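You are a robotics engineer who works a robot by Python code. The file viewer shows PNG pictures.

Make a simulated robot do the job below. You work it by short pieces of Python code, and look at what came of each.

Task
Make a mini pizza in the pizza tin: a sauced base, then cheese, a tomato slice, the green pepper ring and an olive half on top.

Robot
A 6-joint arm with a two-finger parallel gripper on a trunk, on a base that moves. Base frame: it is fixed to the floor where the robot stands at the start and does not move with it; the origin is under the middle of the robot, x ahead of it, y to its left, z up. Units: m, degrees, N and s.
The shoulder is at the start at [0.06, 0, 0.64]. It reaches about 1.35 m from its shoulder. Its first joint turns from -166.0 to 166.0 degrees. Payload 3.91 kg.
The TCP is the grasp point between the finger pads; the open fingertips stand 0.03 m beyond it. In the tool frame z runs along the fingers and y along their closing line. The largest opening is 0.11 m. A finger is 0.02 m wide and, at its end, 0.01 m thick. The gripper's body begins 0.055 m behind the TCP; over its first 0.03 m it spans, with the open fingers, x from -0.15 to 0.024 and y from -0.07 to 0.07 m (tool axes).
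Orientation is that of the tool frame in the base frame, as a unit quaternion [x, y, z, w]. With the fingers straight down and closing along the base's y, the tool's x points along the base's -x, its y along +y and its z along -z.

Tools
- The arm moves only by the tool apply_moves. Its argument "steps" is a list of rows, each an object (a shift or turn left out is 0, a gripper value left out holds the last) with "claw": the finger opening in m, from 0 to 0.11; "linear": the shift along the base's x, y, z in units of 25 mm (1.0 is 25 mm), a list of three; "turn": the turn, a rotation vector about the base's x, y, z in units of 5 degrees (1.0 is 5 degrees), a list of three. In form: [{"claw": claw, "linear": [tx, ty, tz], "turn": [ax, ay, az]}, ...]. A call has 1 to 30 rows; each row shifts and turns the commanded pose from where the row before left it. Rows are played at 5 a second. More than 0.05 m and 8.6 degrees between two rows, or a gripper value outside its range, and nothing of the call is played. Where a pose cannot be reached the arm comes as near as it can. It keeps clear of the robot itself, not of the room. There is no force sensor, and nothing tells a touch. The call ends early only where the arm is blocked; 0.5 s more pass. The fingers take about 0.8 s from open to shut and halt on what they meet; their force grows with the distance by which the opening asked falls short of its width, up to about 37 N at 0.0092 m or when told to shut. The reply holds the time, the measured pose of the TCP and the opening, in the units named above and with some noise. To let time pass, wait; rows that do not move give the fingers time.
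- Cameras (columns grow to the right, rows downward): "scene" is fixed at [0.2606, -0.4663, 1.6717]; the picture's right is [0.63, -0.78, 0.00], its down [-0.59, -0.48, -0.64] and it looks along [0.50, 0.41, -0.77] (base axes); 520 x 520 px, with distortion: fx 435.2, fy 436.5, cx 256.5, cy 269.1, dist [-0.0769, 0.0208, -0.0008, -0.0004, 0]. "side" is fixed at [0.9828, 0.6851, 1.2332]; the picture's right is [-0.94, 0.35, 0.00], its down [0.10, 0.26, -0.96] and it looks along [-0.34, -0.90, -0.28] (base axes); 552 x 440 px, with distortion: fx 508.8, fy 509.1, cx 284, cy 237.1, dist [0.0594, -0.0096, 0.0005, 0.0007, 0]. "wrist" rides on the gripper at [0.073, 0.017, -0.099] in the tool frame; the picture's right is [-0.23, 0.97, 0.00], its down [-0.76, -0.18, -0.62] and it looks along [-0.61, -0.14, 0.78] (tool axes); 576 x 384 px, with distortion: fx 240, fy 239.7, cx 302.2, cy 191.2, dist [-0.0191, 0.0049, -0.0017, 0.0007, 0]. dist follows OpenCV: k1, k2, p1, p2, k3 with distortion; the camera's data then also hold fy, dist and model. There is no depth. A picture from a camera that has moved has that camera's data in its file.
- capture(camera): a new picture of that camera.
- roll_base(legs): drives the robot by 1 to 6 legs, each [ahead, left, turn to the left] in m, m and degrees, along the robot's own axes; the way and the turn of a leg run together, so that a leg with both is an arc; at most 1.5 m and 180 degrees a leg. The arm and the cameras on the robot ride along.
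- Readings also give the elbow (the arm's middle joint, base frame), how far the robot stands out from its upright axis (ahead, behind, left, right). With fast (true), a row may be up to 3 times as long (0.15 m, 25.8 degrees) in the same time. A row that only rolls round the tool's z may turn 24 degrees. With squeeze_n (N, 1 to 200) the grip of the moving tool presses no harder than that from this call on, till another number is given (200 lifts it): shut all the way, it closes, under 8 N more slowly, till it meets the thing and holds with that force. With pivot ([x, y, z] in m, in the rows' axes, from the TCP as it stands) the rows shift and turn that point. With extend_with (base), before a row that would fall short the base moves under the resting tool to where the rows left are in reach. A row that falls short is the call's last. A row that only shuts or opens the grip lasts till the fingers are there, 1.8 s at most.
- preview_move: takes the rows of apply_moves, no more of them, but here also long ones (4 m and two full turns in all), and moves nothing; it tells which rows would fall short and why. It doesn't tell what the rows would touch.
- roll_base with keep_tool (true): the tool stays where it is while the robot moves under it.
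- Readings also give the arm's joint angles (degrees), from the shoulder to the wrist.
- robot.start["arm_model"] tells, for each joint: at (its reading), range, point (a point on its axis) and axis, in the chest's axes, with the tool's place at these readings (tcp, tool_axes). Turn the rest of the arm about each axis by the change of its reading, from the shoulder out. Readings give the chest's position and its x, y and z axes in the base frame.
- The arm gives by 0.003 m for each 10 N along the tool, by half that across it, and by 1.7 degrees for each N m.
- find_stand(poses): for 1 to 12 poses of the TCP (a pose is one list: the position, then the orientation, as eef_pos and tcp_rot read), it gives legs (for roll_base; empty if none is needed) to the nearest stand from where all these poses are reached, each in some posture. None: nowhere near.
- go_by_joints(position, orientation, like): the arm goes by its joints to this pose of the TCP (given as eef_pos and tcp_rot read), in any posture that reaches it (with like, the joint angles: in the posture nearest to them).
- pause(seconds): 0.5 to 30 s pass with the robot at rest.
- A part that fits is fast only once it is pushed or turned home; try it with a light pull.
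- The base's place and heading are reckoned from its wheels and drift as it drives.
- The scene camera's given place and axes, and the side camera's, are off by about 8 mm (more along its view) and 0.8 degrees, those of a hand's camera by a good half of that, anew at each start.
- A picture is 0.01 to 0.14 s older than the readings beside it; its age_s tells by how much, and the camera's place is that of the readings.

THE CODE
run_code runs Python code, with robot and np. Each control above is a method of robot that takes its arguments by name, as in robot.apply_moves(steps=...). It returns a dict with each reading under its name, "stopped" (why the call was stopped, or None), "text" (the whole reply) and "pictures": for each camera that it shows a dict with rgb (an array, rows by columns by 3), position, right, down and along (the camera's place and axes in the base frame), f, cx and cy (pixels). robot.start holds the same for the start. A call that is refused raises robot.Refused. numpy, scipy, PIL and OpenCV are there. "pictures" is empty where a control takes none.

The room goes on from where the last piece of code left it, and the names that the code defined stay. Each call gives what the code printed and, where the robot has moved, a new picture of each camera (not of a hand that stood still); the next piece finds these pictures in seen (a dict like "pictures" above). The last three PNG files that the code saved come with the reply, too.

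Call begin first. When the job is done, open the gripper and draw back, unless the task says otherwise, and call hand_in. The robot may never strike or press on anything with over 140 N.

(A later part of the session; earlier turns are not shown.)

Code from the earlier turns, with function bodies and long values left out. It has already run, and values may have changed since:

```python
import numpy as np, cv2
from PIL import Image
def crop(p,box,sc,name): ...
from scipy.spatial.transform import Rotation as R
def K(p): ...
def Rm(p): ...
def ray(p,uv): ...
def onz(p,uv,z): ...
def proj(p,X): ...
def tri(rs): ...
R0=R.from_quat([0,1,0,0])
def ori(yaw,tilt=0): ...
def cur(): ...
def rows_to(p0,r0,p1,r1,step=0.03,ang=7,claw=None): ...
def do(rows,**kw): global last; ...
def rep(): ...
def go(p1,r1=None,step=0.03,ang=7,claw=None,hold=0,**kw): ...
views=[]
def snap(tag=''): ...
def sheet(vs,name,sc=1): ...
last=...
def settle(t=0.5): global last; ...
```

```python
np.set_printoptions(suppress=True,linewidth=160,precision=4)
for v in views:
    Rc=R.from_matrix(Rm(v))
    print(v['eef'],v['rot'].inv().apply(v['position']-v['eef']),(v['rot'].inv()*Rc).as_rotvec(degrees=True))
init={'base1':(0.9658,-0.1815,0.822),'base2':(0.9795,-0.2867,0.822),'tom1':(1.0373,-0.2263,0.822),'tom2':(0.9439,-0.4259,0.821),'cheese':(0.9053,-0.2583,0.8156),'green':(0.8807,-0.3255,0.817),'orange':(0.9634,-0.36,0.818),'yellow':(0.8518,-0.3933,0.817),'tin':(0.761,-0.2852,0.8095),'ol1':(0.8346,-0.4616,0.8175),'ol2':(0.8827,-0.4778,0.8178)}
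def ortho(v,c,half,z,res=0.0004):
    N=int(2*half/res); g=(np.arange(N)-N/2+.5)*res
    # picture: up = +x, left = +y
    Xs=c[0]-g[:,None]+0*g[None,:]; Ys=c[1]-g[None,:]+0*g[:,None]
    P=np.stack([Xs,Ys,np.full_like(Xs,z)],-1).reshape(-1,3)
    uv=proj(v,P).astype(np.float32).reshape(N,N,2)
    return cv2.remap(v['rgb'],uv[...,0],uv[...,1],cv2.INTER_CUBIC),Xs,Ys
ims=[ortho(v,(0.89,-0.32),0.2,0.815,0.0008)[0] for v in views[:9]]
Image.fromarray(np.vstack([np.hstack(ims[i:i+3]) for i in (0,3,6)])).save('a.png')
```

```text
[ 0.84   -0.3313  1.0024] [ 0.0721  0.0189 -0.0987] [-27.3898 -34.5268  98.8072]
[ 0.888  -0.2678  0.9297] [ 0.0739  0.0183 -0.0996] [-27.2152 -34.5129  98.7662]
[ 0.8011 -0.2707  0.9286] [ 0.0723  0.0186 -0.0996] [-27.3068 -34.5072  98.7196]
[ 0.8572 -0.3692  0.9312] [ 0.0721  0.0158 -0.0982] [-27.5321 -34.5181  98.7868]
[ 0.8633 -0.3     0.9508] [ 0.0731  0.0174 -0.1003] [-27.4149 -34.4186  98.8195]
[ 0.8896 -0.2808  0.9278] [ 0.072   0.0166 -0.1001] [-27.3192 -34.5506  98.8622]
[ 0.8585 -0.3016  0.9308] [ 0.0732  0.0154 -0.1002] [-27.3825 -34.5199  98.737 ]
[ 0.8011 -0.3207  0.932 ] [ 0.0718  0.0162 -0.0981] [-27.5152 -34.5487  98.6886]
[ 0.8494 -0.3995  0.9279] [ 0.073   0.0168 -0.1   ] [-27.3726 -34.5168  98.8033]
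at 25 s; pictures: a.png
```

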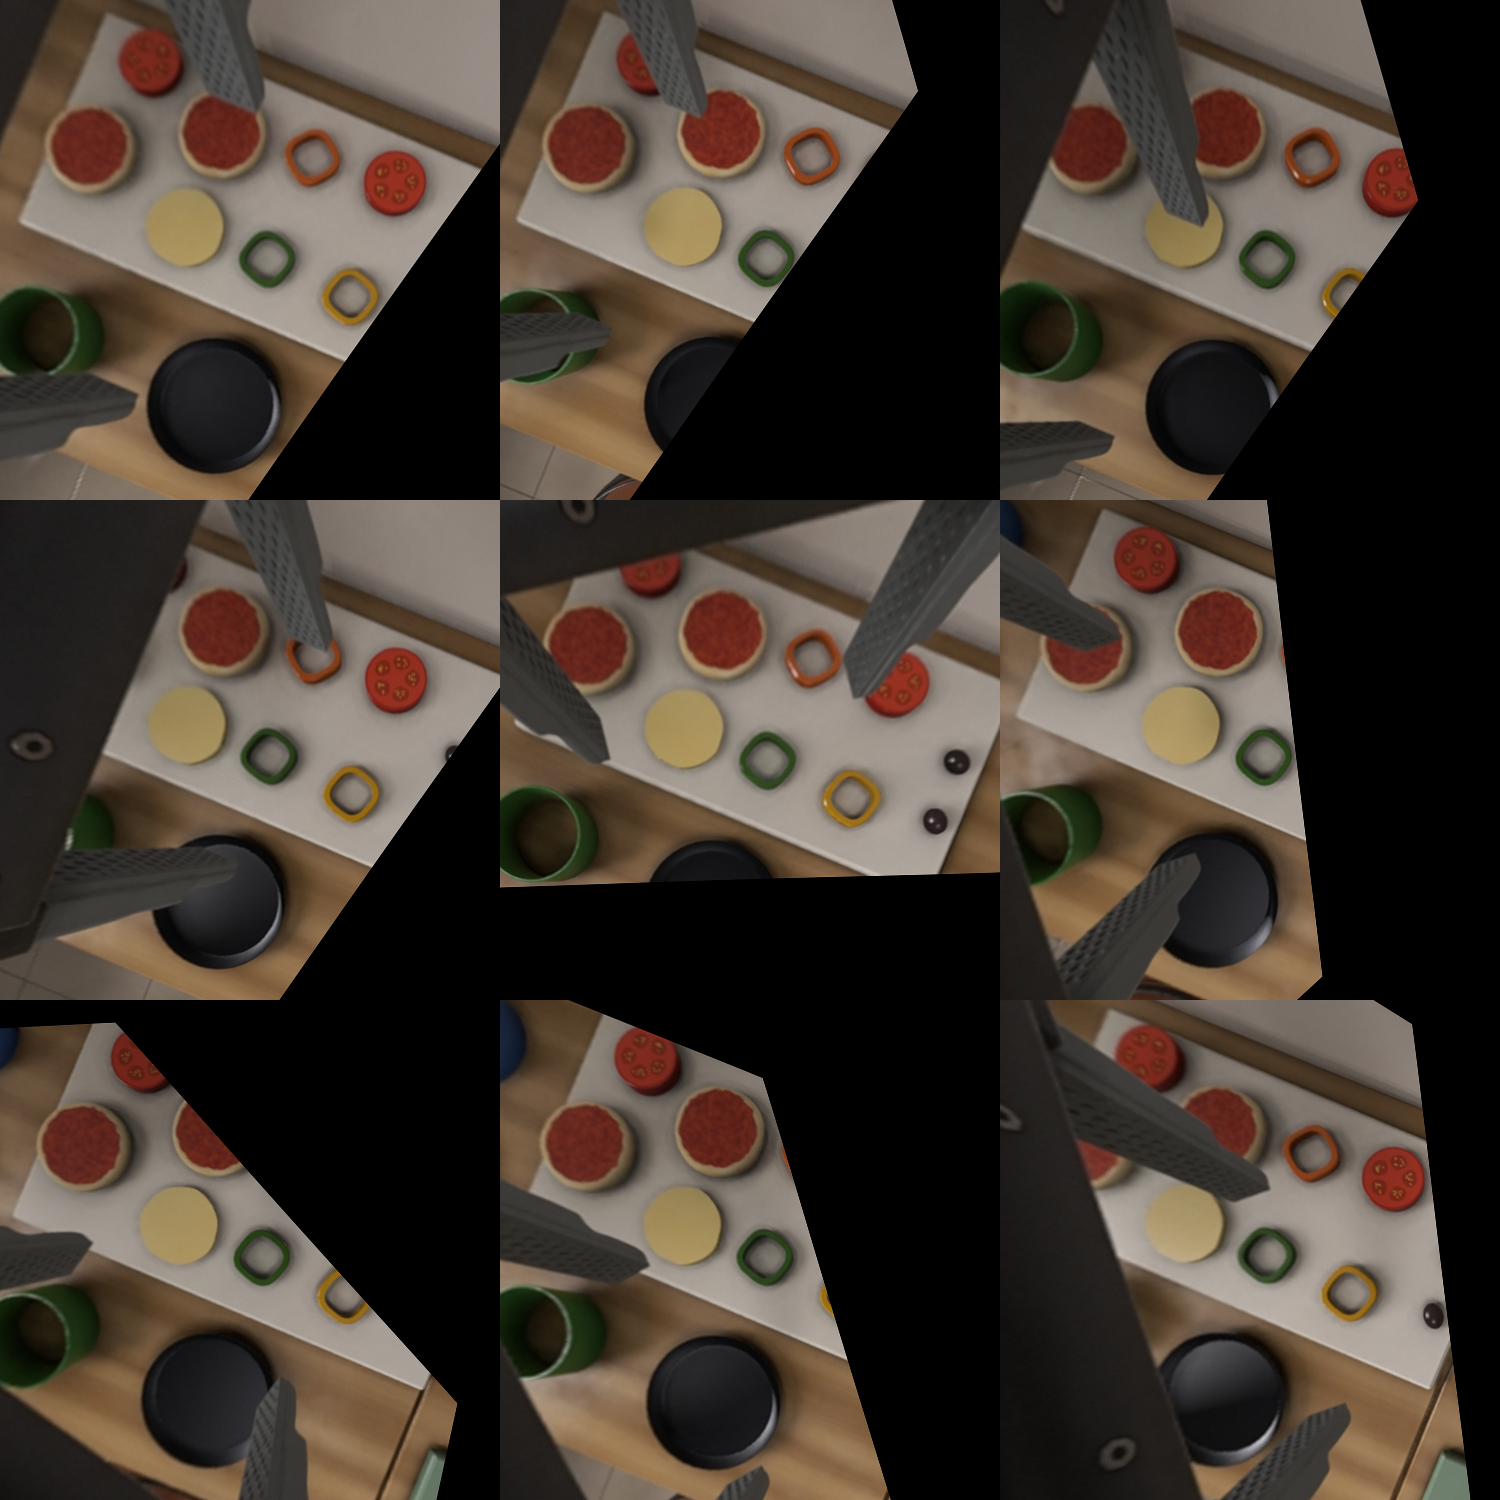

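```python
from scipy import ndimage as ndi
from scipy.optimize import least_squares
def mask(im,kind):
    f=im.astype(float); r,g,b=f[...,0],f[...,1],f[...,2]; S=r+g+b+1e-6
    if kind=='cheese': return (g-b)/S>0.085
    if kind=='red': return (r-g)/S>0.2
    if kind=='green': return (g-r)/S>0.04
    if kind=='orange': return (r-b)/S>0.25
    if kind=='yellow': return (r-b)/S>0.25
    if kind=='dark': return S<200
kinds={'base1':'red','base2':'red','tom2':'red','cheese':'cheese','green':'green','orange':'orange','yellow':'yellow'}
def blob(v,c,z,kind,half=0.045,res=0.0003):
    im,Xs,Ys=ortho(v,c,half,z,res); m=ndi.binary_fill_holes(ndi.binary_opening(mask(im,kind),iterations=2))
    L,nn=ndi.label(m); k=L[L.shape[0]//2,L.shape[1]//2]
    if k==0: return None
    mm=L==k
    return np.array([Xs[mm].mean(),Ys[mm].mean(),z]),2*np.sqrt(mm.sum()/np.pi)*res,mm,im
good={'base1':[0,1,6,7],'base2':[3,4,5,7],'tom2':[0,3,8],'cheese':[0,1,3,4,5,6,7],'green':[0,2,3,4,6,7,8],'orange':[0,1,2,4,8],'yellow':[0,3,4,8]}
obs=[]
for k,ids in good.items():
    for i in ids:
        b=blob(views[i],init[k][:2],init[k][2],kinds[k])
        if b is None: print('none',k,i); continue
        print(k,i,b[0],round(b[1],4)); obs.append((k,i,proj(views[i],b[0])[0]))
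names=list(good)
Rtc=R.from_rotvec([-27.38,-34.52,98.78],degrees=True); ptc=np.array([0.0726,0.0171,-0.0994])
def cam(v,x,mode='cam'):
    q=dict(v)
    if mode=='cam': Rc=R.from_matrix(Rm(v)); pc=np.array(v['position']); Rt=Rc*Rtc.inv()
    else: Rt=v['rot']; Rc=Rt*Rtc; pc=v['eef']+Rt.apply(ptc)
    M=(Rc*R.from_rotvec(x[3:6])).as_matrix()
    q['position']=pc+Rt.apply(x[:3]); q['right'],q['down'],q['along']=M.T
    return q
for mode in ['cam','eef']:
    def f(x):
        cs={i:cam(views[i],x,mode) for i in range(9)}
        r=[proj(cs[i],x[6+3*names.index(k):9+3*names.index(k)])[0]-uv for k,i,uv in obs]
        return np.concatenate(r+[x[:3]/0.005*.4,x[3:6]/0.008*.4])
    x0=np.concatenate([np.zeros(6)]+[init[k] for k in names])
    sol=least_squares(f,x0,x_scale=0.001)
    print(mode,np.sqrt(np.mean(sol.fun**2)),sol.x[:3],np.degrees(sol.x[3:6]))
    for j,k in enumerate(names): print('  ',k,sol.x[6+3*j:9+3*j])
    if mode=='cam': solc=sol
```

```text
base1 0 [ 0.9687 -0.1963  0.822 ] 0.0577
base1 1 [ 0.9697 -0.1942  0.822 ] 0.0587
base1 6 [ 0.9717 -0.1906  0.822 ] 0.0592
base1 7 [ 0.9703 -0.1944  0.822 ] 0.0586
base2 3 [ 0.9817 -0.3018  0.822 ] 0.0582
base2 4 [ 0.9796 -0.2985  0.822 ] 0.0591
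base2 5 [ 0.9827 -0.2964  0.822 ] 0.0593
base2 7 [ 0.9818 -0.2976  0.822 ] 0.0593
tom2 0 [ 0.9403 -0.4348  0.821 ] 0.0498
tom2 3 [ 0.942  -0.4366  0.821 ] 0.0496
tom2 8 [ 0.9442 -0.436   0.821 ] 0.0493
cheese 0 [ 0.9073 -0.2693  0.8156] 0.0615
cheese 1 [ 0.9082 -0.2675  0.8156] 0.0619
cheese 3 [ 0.9093 -0.2718  0.8156] 0.0617
cheese 4 [ 0.9062 -0.2679  0.8156] 0.0624
cheese 5 [ 0.9098 -0.2664  0.8156] 0.0614
cheese 6 [ 0.9099 -0.2645  0.8156] 0.0617
cheese 7 [ 0.909  -0.2677  0.8156] 0.0622
green 0 [ 0.8819 -0.3342  0.817 ] 0.0421
green 2 [ 0.8814 -0.3335  0.817 ] 0.0429
green 3 [ 0.884  -0.3361  0.817 ] 0.0421
green 4 [ 0.8806 -0.3337  0.817 ] 0.0427
green 6 [ 0.884  -0.3297  0.817 ] 0.0424
green 7 [ 0.8835 -0.3325  0.817 ] 0.0424
green 8 [ 0.8853 -0.3348  0.817 ] 0.0422
orange 0 [ 0.9619 -0.3703  0.818 ] 0.0427
orange 1 [ 0.9634 -0.3691  0.818 ] 0.0429
orange 2 [ 0.9609 -0.3692  0.818 ] 0.044
orange 4 [ 0.9612 -0.37    0.818 ] 0.0425
orange 8 [ 0.9655 -0.371   0.818 ] 0.0432
yellow 0 [ 0.852  -0.4002  0.817 ] 0.0422
yellow 3 [ 0.8544 -0.4017  0.817 ] 0.0421
yellow 4 [ 0.8503 -0.4004  0.817 ] 0.0429
yellow 8 [ 0.8552 -0.4005  0.817 ] 0.0422
cam 0.4201352663649258 [ 0.0015  0.0047 -0.0006] [-0.5512 -0.0469 -0.8679]
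   base1 [ 0.9698 -0.1884  0.8201]
   base2 [ 0.982  -0.2951  0.8204]
   tom2 [ 0.9455 -0.4341  0.8138]
   cheese [ 0.9076 -0.2644  0.8121]
   green [ 0.8823 -0.3314  0.8139]
   orange [ 0.965  -0.3675  0.8153]
   yellow [ 0.8524 -0.3996  0.8141]
eef 0.5726131526087935 [ 0.0033  0.0003 -0.0008] [-0.6108  0.8081 -0.6036]
   base1 [ 0.9679 -0.1923  0.8233]
   base2 [ 0.9823 -0.296   0.8204]
   tom2 [ 0.9447 -0.4347  0.8162]
   cheese [ 0.9079 -0.2656  0.813 ]
   green [ 0.8827 -0.3327  0.8151]
   orange [ 0.9659 -0.3675  0.8145]
   yellow [ 0.853  -0.4006  0.8142]
at 25 s; pictures: none, as the robot has not moved
```

```python
go([0.89,-0.30,0.93],ori(90),hold=2); settle()
fv=[snap()]
for w in (0.07,0.03,0.0):
    do([{'claw':w}]+[{}]*2); settle(); rep(); fv.append(snap())
def toolcam(x):
    q=dict(views[0]); M=(Rtc*R.from_rotvec(x[3:6])).as_matrix()
    q['position']=ptc+x[:3]; q['right'],q['down'],q['along']=M.T; return q
from PIL import ImageDraw
def annot(v,box,sc,pts,col=(0,255,0)):
    im=Image.fromarray(v['rgb']).crop(box); im=im.resize((int(im.width*sc),int(im.height*sc)),Image.BICUBIC)
    d=ImageDraw.Draw(im)
    for P,cc in pts:
        for u in P:
            a=(u[0]+.5-box[0])*sc;b=(u[1]+.5-box[1])*sc; d.ellipse([a-2,b-2,a+2,b+2],fill=cc)
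    return im
ims=[]
for v in fv:
    w=v['w']/2
    P=[[x,sg*w,z] for x in(-.01,.01) for sg in (-1,1) for z in (0.03,0.0)]+[[.01,sg*(w+.01),0.03] for sg in(-1,1)]
    ims.append(annot(v,(170,100,450,230),5,[(proj(toolcam(np.zeros(6)),P),(255,0,255)),(proj(toolcam(solc.x),P),(0,255,0))]))
Image.fromarray(np.vstack([np.array(i) for i in ims[:2]])).save('a.png')
Image.fromarray(np.vstack([np.array(i) for i in ims[2:]])).save('b.png')
```

```text
t 26.7 pos [ 0.8919 -0.3003  0.9321] ypr [89.6   0.16  0.  ] w 0.1101 J [19.8, 29.2, 0.0, 64.9, 0.0, 85.7, -109.4]
t 28.7 pos [ 0.8918 -0.299   0.9319] ypr [89.68  0.08  0.08] w 0.0699 J [19.9, 29.3, 0.0, 64.8, 0.1, 85.8, -109.5]
t 30.4 pos [ 0.8916 -0.2989  0.9306] ypr [89.68 -0.16 -0.16] w 0.03 J [19.8, 29.1, 0.0, 65.2, -0.1, 85.2, -109.4]
t 31.9 pos [ 0.892  -0.2991  0.9309] ypr [89.68 -0.16 -0.16] w 0.0 J [19.8, 29.1, 0.0, 65.0, -0.1, 85.4, -109.4]
at 32 s; pictures: scene, wrist, side, a.png, b.png
```

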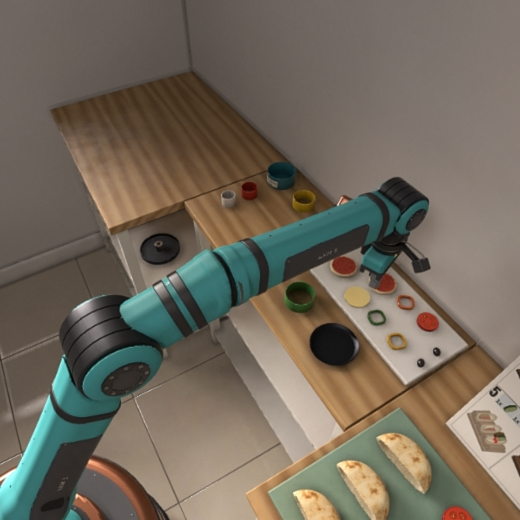

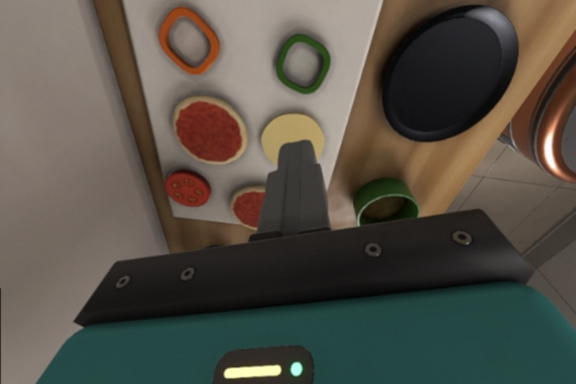

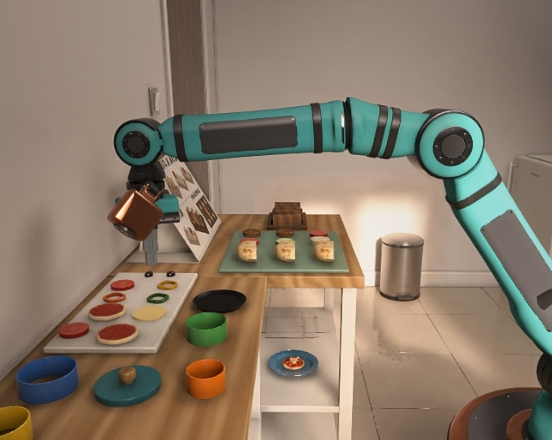

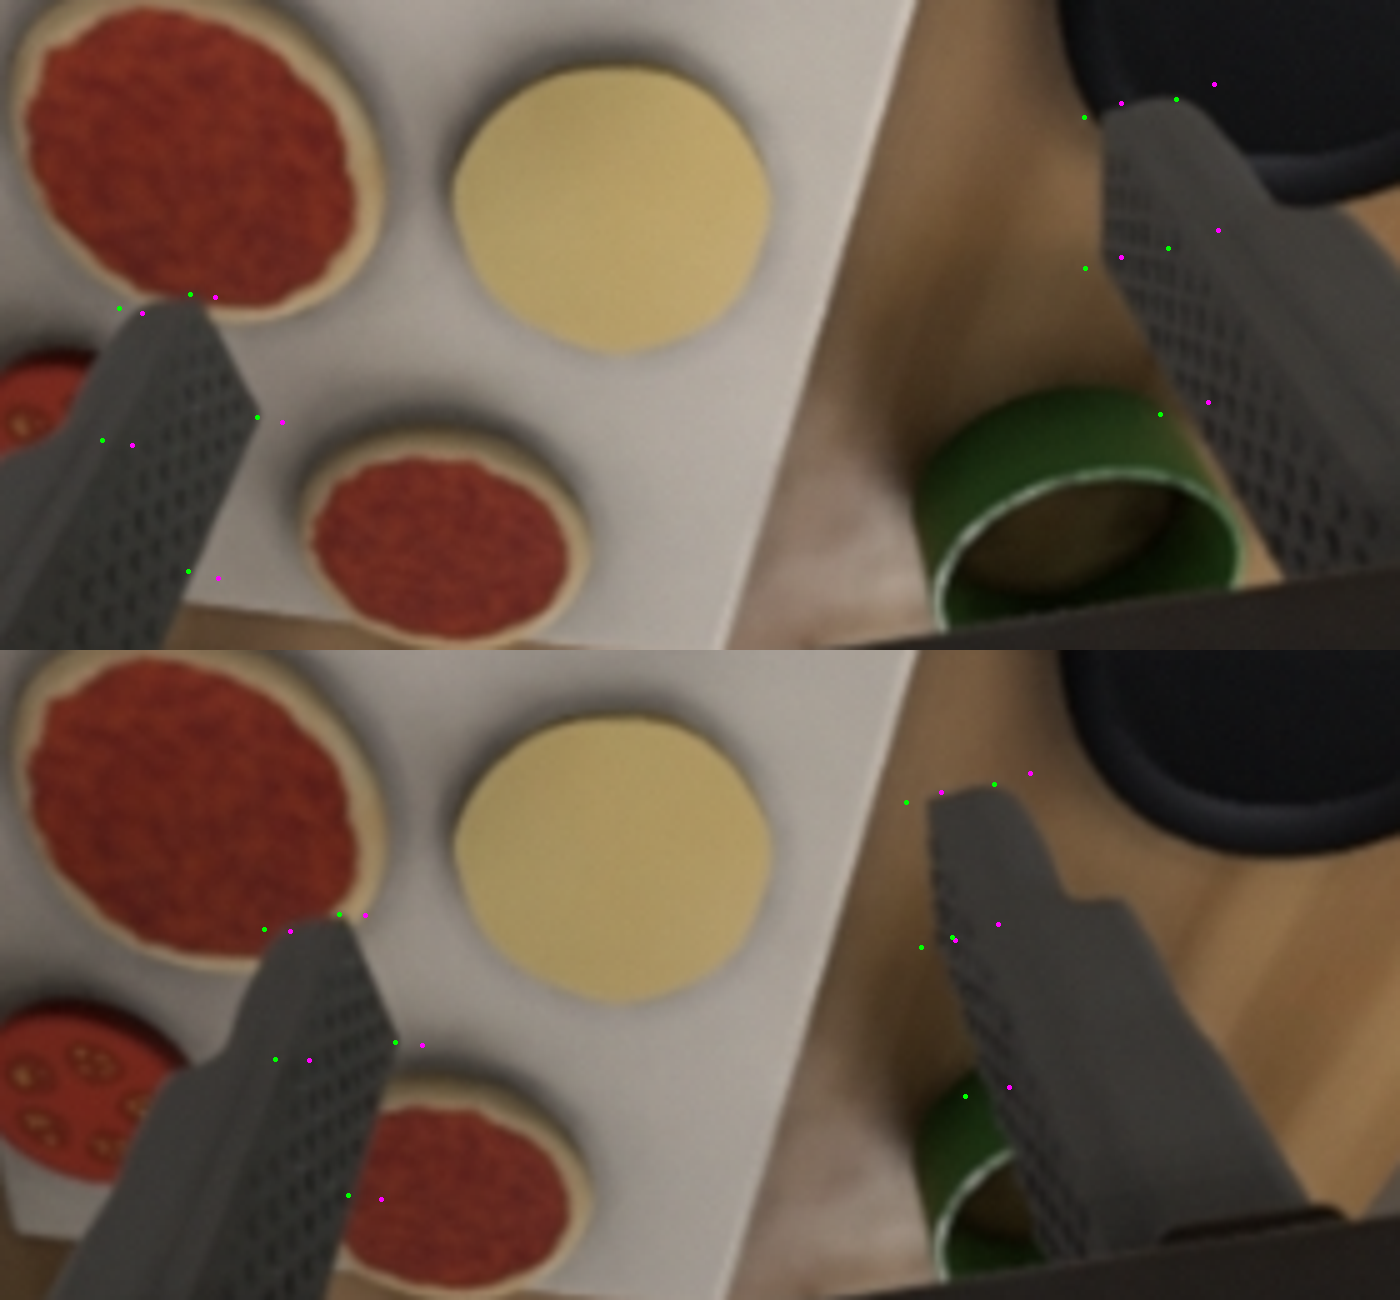

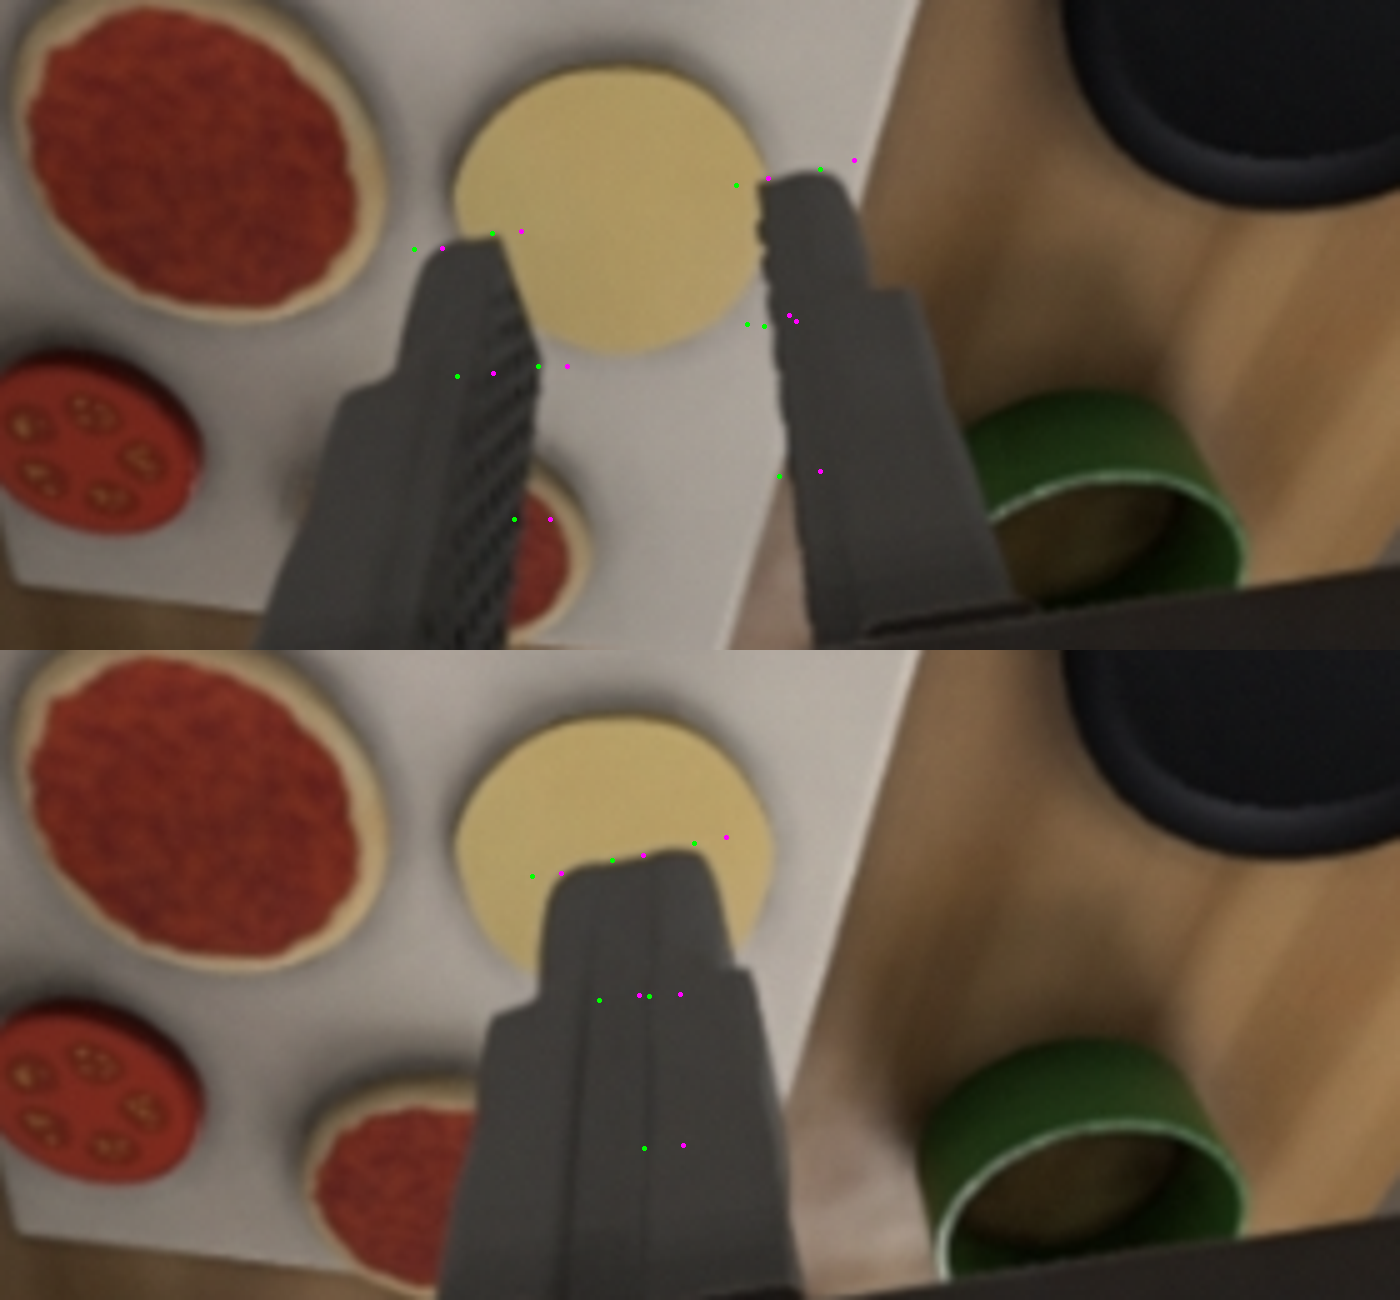

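```python
for v in fv: print(v['position'],v['eef'],v['along'])
fobs=[(.11,-1,1,(203,299)),(.11,-1,-1,(262,408)),(.11,1,1,(1103,113)),(.11,1,-1,(1103,260)),(.07,-1,1,(349,267)),(.07,-1,-1,(399,392)),(.07,1,1,(928,150)),(.03,-1,1,(499,236)),(.03,-1,-1,(541,362)),(.03,1,1,(757,184)),(0,1,1,(626,208))]
good['base1']+= [9]; good['base2']+=[12];good['cheese']+=[9];good['green']+=[9];good['orange']+=[9]
for k,i in [('base1',9),('base2',12),('cheese',9),('green',9),('orange',9)]:
    b=blob(views[i],init[k][:2],init[k][2],kinds[k]); obs.append((k,i,proj(views[i],b[0])[0]))
ids=sorted({o[1] for o in obs}); nI=len(ids); nN=len(names)
def camv(i,x,d):
    q=cam(views[i],x,'cam'); q['position']=q['position']+d[:3]
    M=R.from_rotvec(d[3:]).as_matrix()@Rm(q); q['right'],q['down'],q['along']=M.T; return q
def f(x):
    D=x[8+3*nN:].reshape(-1,6)
    cs={i:camv(i,x,D[j]) for j,i in enumerate(ids)}
    r=[(proj(cs[i],x[8+3*names.index(k):11+3*names.index(k)])[0]-uv)/0.35 for k,i,uv in obs]
    tc=toolcam(x)
    r+=[(proj(tc,[sx*(0.01+x[6]),sy*w/2,0.03+x[7]])[0]-(np.array(u)/5+[170,100]-.5))/0.5 for w,sy,sx,u in fobs]
    return np.concatenate(r+[x[:3]/0.004,x[3:6]/0.008,x[6:8]/0.0007,(D[:,:3]/0.0004).ravel(),(D[:,3:]/0.001).ravel()])
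x0=np.concatenate([np.zeros(8)]+[init[k] for k in names]+[np.zeros(6*nI)])
sol=least_squares(f,x0,x_scale=0.001)
print(np.sqrt(np.mean(sol.fun**2)),sol.x[:3],np.degrees(sol.x[3:6]),sol.x[6:8])
cov=np.linalg.inv(sol.jac.T@sol.jac); sdv=np.sqrt(np.diag(cov))
OB={}
for j,k in enumerate(names): OB[k]=sol.x[8+3*j:11+3*j].copy(); print('  ',k,OB[k],sdv[8+3*j:11+3*j])
XC=sol.x[:6].copy()
print(sol.fun[2*len(obs):2*len(obs)+22]*.5)
```

```text
[ 0.8736 -0.3723  1.0302] [ 0.8921 -0.3     0.932 ] [ 0.1442  0.6083 -0.7805]
[ 0.8741 -0.3727  1.0305] [ 0.8918 -0.299   0.9319] [ 0.1435  0.609  -0.78  ]
[ 0.8743 -0.3718  1.0308] [ 0.8916 -0.2989  0.9306] [ 0.1468  0.6039 -0.7833]
[ 0.8748 -0.3721  1.0311] [ 0.892  -0.2991  0.9309] [ 0.146   0.6047 -0.7829]
0.6711587600112298 [0.0001 0.0014 0.0004] [-0.2179  0.4601 -0.5716] [-0.0007 -0.    ]
   base1 [ 0.9697 -0.1883  0.8176] [0.0008 0.0012 0.0018]
   base2 [ 0.9826 -0.294   0.8177] [0.0007 0.0005 0.0014]
   tom2 [ 0.9451 -0.433   0.8137] [0.0007 0.0004 0.0016]
   cheese [ 0.9078 -0.2642  0.8109] [0.0003 0.0004 0.0012]
   green [ 0.8824 -0.3311  0.8135] [0.0003 0.0003 0.0011]
   orange [ 0.9649 -0.3667  0.8138] [0.0005 0.0004 0.0012]
   yellow [ 0.8527 -0.3987  0.8139] [0.0003 0.0003 0.0012]
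[-1.0099 -0.4057 -0.2723  1.2652 -0.0385  0.3631 -0.2775 -0.3319 -0.1519 -0.1008  0.4692 -0.7586 -0.801   0.1132  1.158  -0.232   1.2873 -0.1809 -1.0934
  0.2301  0.0735  0.465 ]
at 32 s; pictures: none, as the robot has not moved
```

```python
CMD=[np.array([0.8918,-0.2994,0.9312]),R.from_euler('zyx',[89.68,-0.03,-0.05],degrees=True)*R0]
plog=[]
def rec():
    p,r=cur(); plog.append((CMD[0].copy(),p-CMD[0],(r*CMD[1].inv()).as_rotvec(degrees=True)))
def rep():
    p,r=cur(); rec()
    print('t',last['clock'],'cmd',CMD[0],'err mm',(plog[-1][1]*1000).round(1),'rot',plog[-1][2].round(2),'w',last['width'])
def go(p1=None,r1=None,step=0.025,ang=7,claw=None,hold=2,d=None,quiet=False,**kw):
    if d is not None: p1=CMD[0]+np.array(d)
    if p1 is None: p1=CMD[0]
    if r1 is None: r1=CMD[1]
    rows=rows_to(CMD[0],CMD[1],p1,r1,step,ang,claw)+[{} for _ in range(hold)]
    r=do(rows,**kw); CMD[0]=np.array(p1,float); CMD[1]=r1
    if r['stopped']: print(r['text']); raise RuntimeError('stopped')
    if not quiet: rep()
    else: rec()
    return r
def snap(tag=''):
    c=robot.capture(camera='wrist')
    v=dict(c['pictures']['wrist']); v['eef']=CMD[0].copy(); v['rot']=CMD[1]; v['w']=last['width']; v['tag']=tag; v['meas']=cur()
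    v['given']=dict(c['pictures']['wrist'])
    v=cam(v,XC,'eef')
    views.append(v); return v
go([0.905,-0.385,0.88],ori(68)); settle(); v1=snap()
go([0.905,-0.385,0.850],step=0.01); settle(); v2=snap()
tv=[]
for z in np.arange(0.846,0.8415,-0.002):
    go([0.905,-0.385,z]); tv.append(snap())
crop(tv[-1],(100,0,500,240),3,'a.png')
crop(robot.capture(camera='side')['pictures']['side'],(60,220,260,370),6,'b.png')
```

```text
t 33.5 cmd [ 0.905 -0.385  0.88 ] err mm [-1.6  1.2 -2.2] rot [ 0.03  0.16 -0.02] w 0.0
t 35.3 cmd [ 0.905 -0.385  0.85 ] err mm [-2.2  0.7 -0.9] rot [ 0.03  0.16 -0.02] w 0.0
t 36.5 cmd [ 0.905 -0.385  0.846] err mm [-1.4 -0.2 -0.8] rot [ 0.03  0.16 -0.02] w 0.0
t 37.5 cmd [ 0.905 -0.385  0.844] err mm [-0.8 -0.9 -0.9] rot [ 0.03  0.16 -0.02] w 0.0
t 38.2 cmd [ 0.905 -0.385  0.842] err mm [-1.3 -0.1  0.5] rot [ 0.03  0.16 -0.02] w 0.0
at 38 s; pictures: scene, wrist, side, a.png, b.png
```

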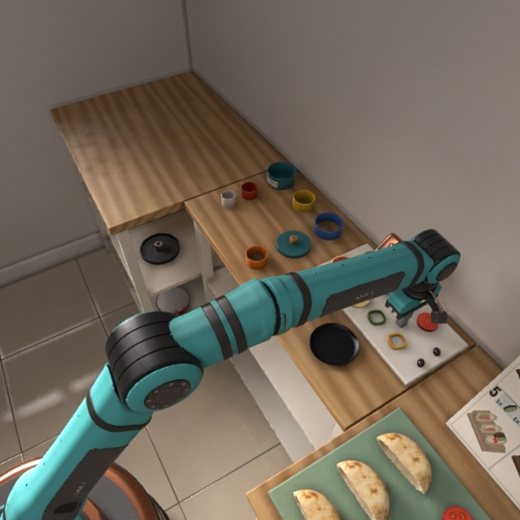

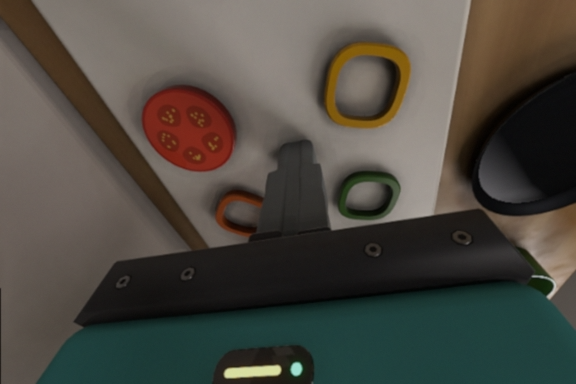

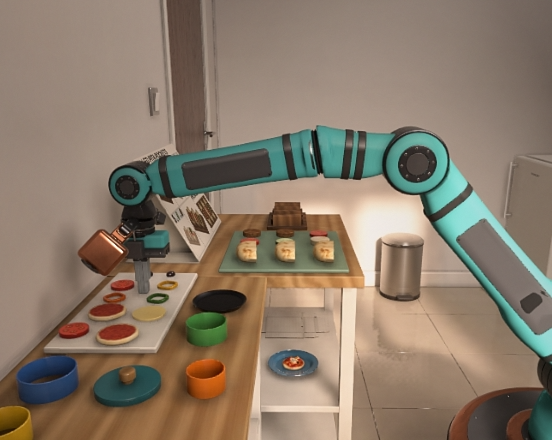

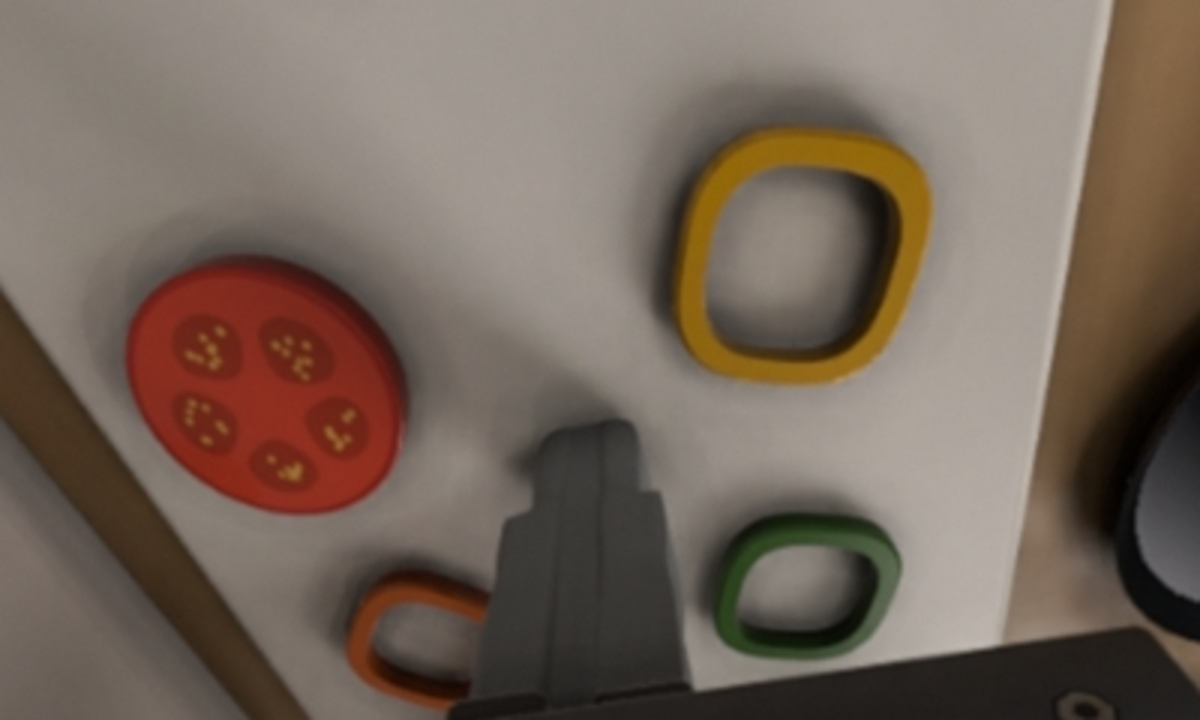

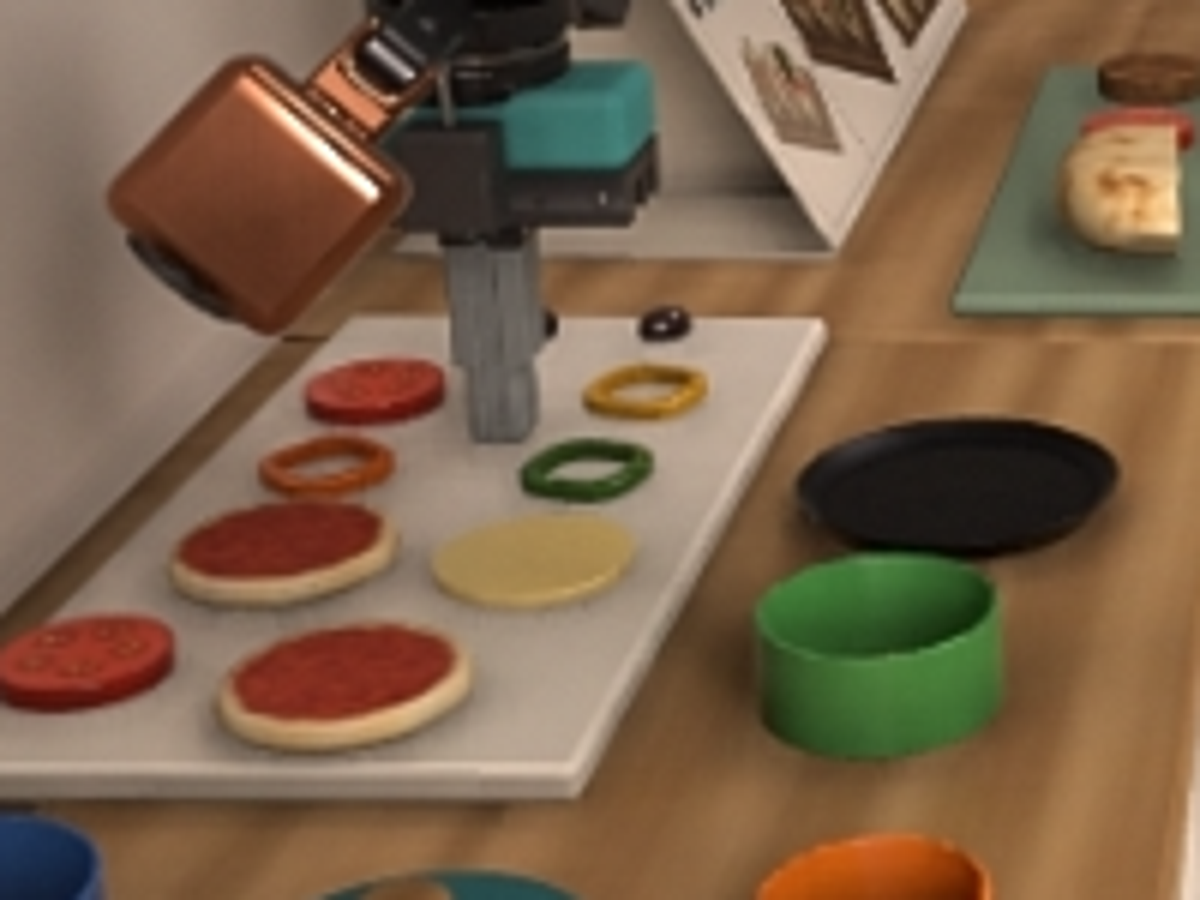

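```python
def softc(v,c,z,kind,half=0.04):
    b=blob(v,c,z,kind,half,0.0002); return b[0]
def trans(v,keys):
    # tool translation error such that the known items fit
    uv={k:proj(v,softc(v,OB[k][:2],OB[k][2],kinds[k]))[0] for k in keys}
    def f(d): return np.concatenate([proj(v,OB[k]-d)[0]-uv[k] for k in keys])
    so=least_squares(f,np.zeros(3),x_scale=.001); return so.x
keys=['yellow','green','tom2']
for v in [v1,v2]+tv: print(v['eef'][2], (trans(v,keys)*1000).round(2))
for z in np.arange(0.841,0.8365,-0.001):
    go([0.905,-0.385,z],hold=3); v=snap(); tv.append(v); print('   ',(trans(v,keys)*1000).round(2))
```

```text
0.88 [-2.83  1.61 -2.26]
0.85 [-2.37  0.62 -1.06]
0.846 [-2.07  0.52 -0.92]
0.844 [-2.4  -0.24 -1.35]
0.842 [-1.86 -0.27 -0.25]
t 39.1 cmd [ 0.905 -0.385  0.841] err mm [-1.4  0.   1.5] rot [-0.1  -0.06 -0.02] w 0.0
    [-1.92 -0.21  0.77]
t 40.0 cmd [ 0.905 -0.385  0.84 ] err mm [-1.4  0.   2.5] rot [-0.1  -0.06 -0.02] w 0.0
    [-1.91 -0.21  1.74]
t 40.9 cmd [ 0.905 -0.385  0.839] err mm [-1.5  0.   3.5] rot [-0.1  -0.06 -0.02] w 0.0
    [-1.89 -0.23  2.72]
t 41.8 cmd [ 0.905 -0.385  0.838] err mm [-1.4  0.1  4.5] rot [-0.1  -0.06 -0.02] w 0.0
    [-1.9  -0.2   3.72]
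t 42.7 cmd [ 0.905 -0.385  0.837] err mm [-1.5  0.1  5.5] rot [-0.1  -0.06 -0.02] w 0.0
    [-1.88 -0.22  4.7 ]
at 43 s; pictures: scene, wrist, side
```

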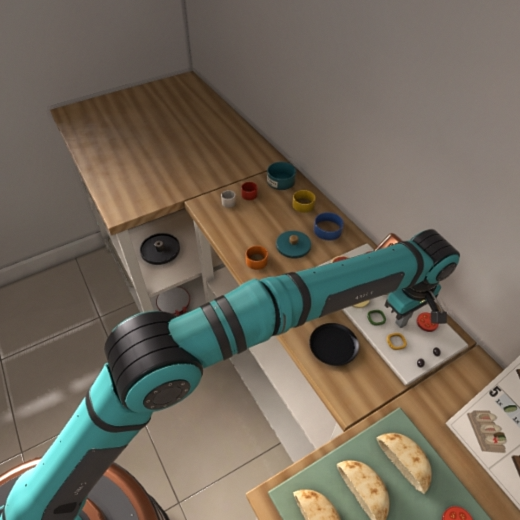

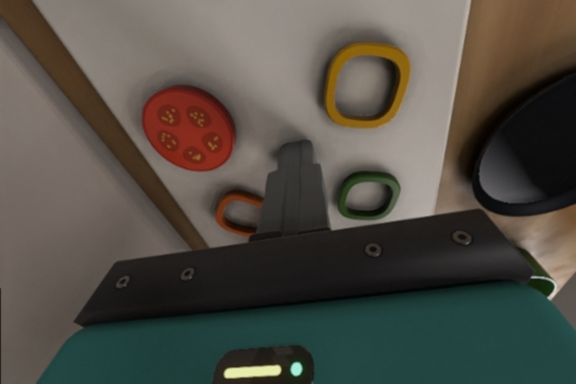

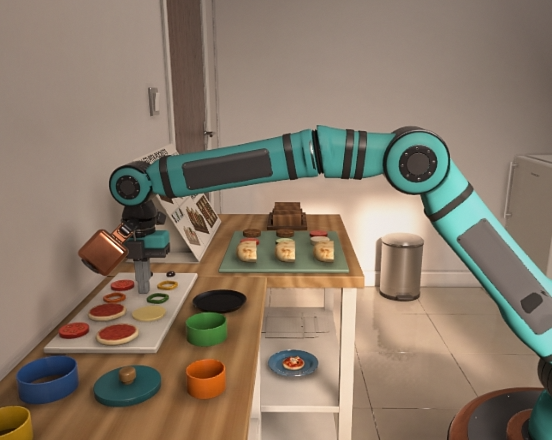

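```python
go([0.905,-0.385,0.89],step=0.015)
go([0.845,-0.43,0.89],claw=0.09); settle(); vo=snap('olive')
crop(vo,(180,20,420,180),5,'a.png')
go([0.775,-0.27,0.89]); settle(); vt=snap('tin')
crop(vt,(160,0,460,200),4,'b.png')
go([0.965,-0.195,0.89],ori(90)); settle(); vb=snap('base')
crop(vb,(130,20,460,240),4,'c.png')
```

```text
t 44.0 cmd [ 0.905 -0.385  0.89 ] err mm [ 0.5  0.1 -0.1] rot [ 0.03  0.16 -0.02] w 0.0
t 45.4 cmd [ 0.845 -0.43   0.89 ] err mm [-1.4  0.4 -1. ] rot [ 0.13  0.22 -0.02] w 0.0904
t 47.8 cmd [ 0.775 -0.27   0.89 ] err mm [-3.3  0.8 -0.6] rot [ 0.13  0.22 -0.02] w 0.0904
t 50.7 cmd [ 0.965 -0.195  0.89 ] err mm [-0.2  2.7  0.5] rot [ 0.    0.16 -0.16] w 0.0904
at 51 s; pictures: scene, wrist, side, a.png, b.png, c.png
```

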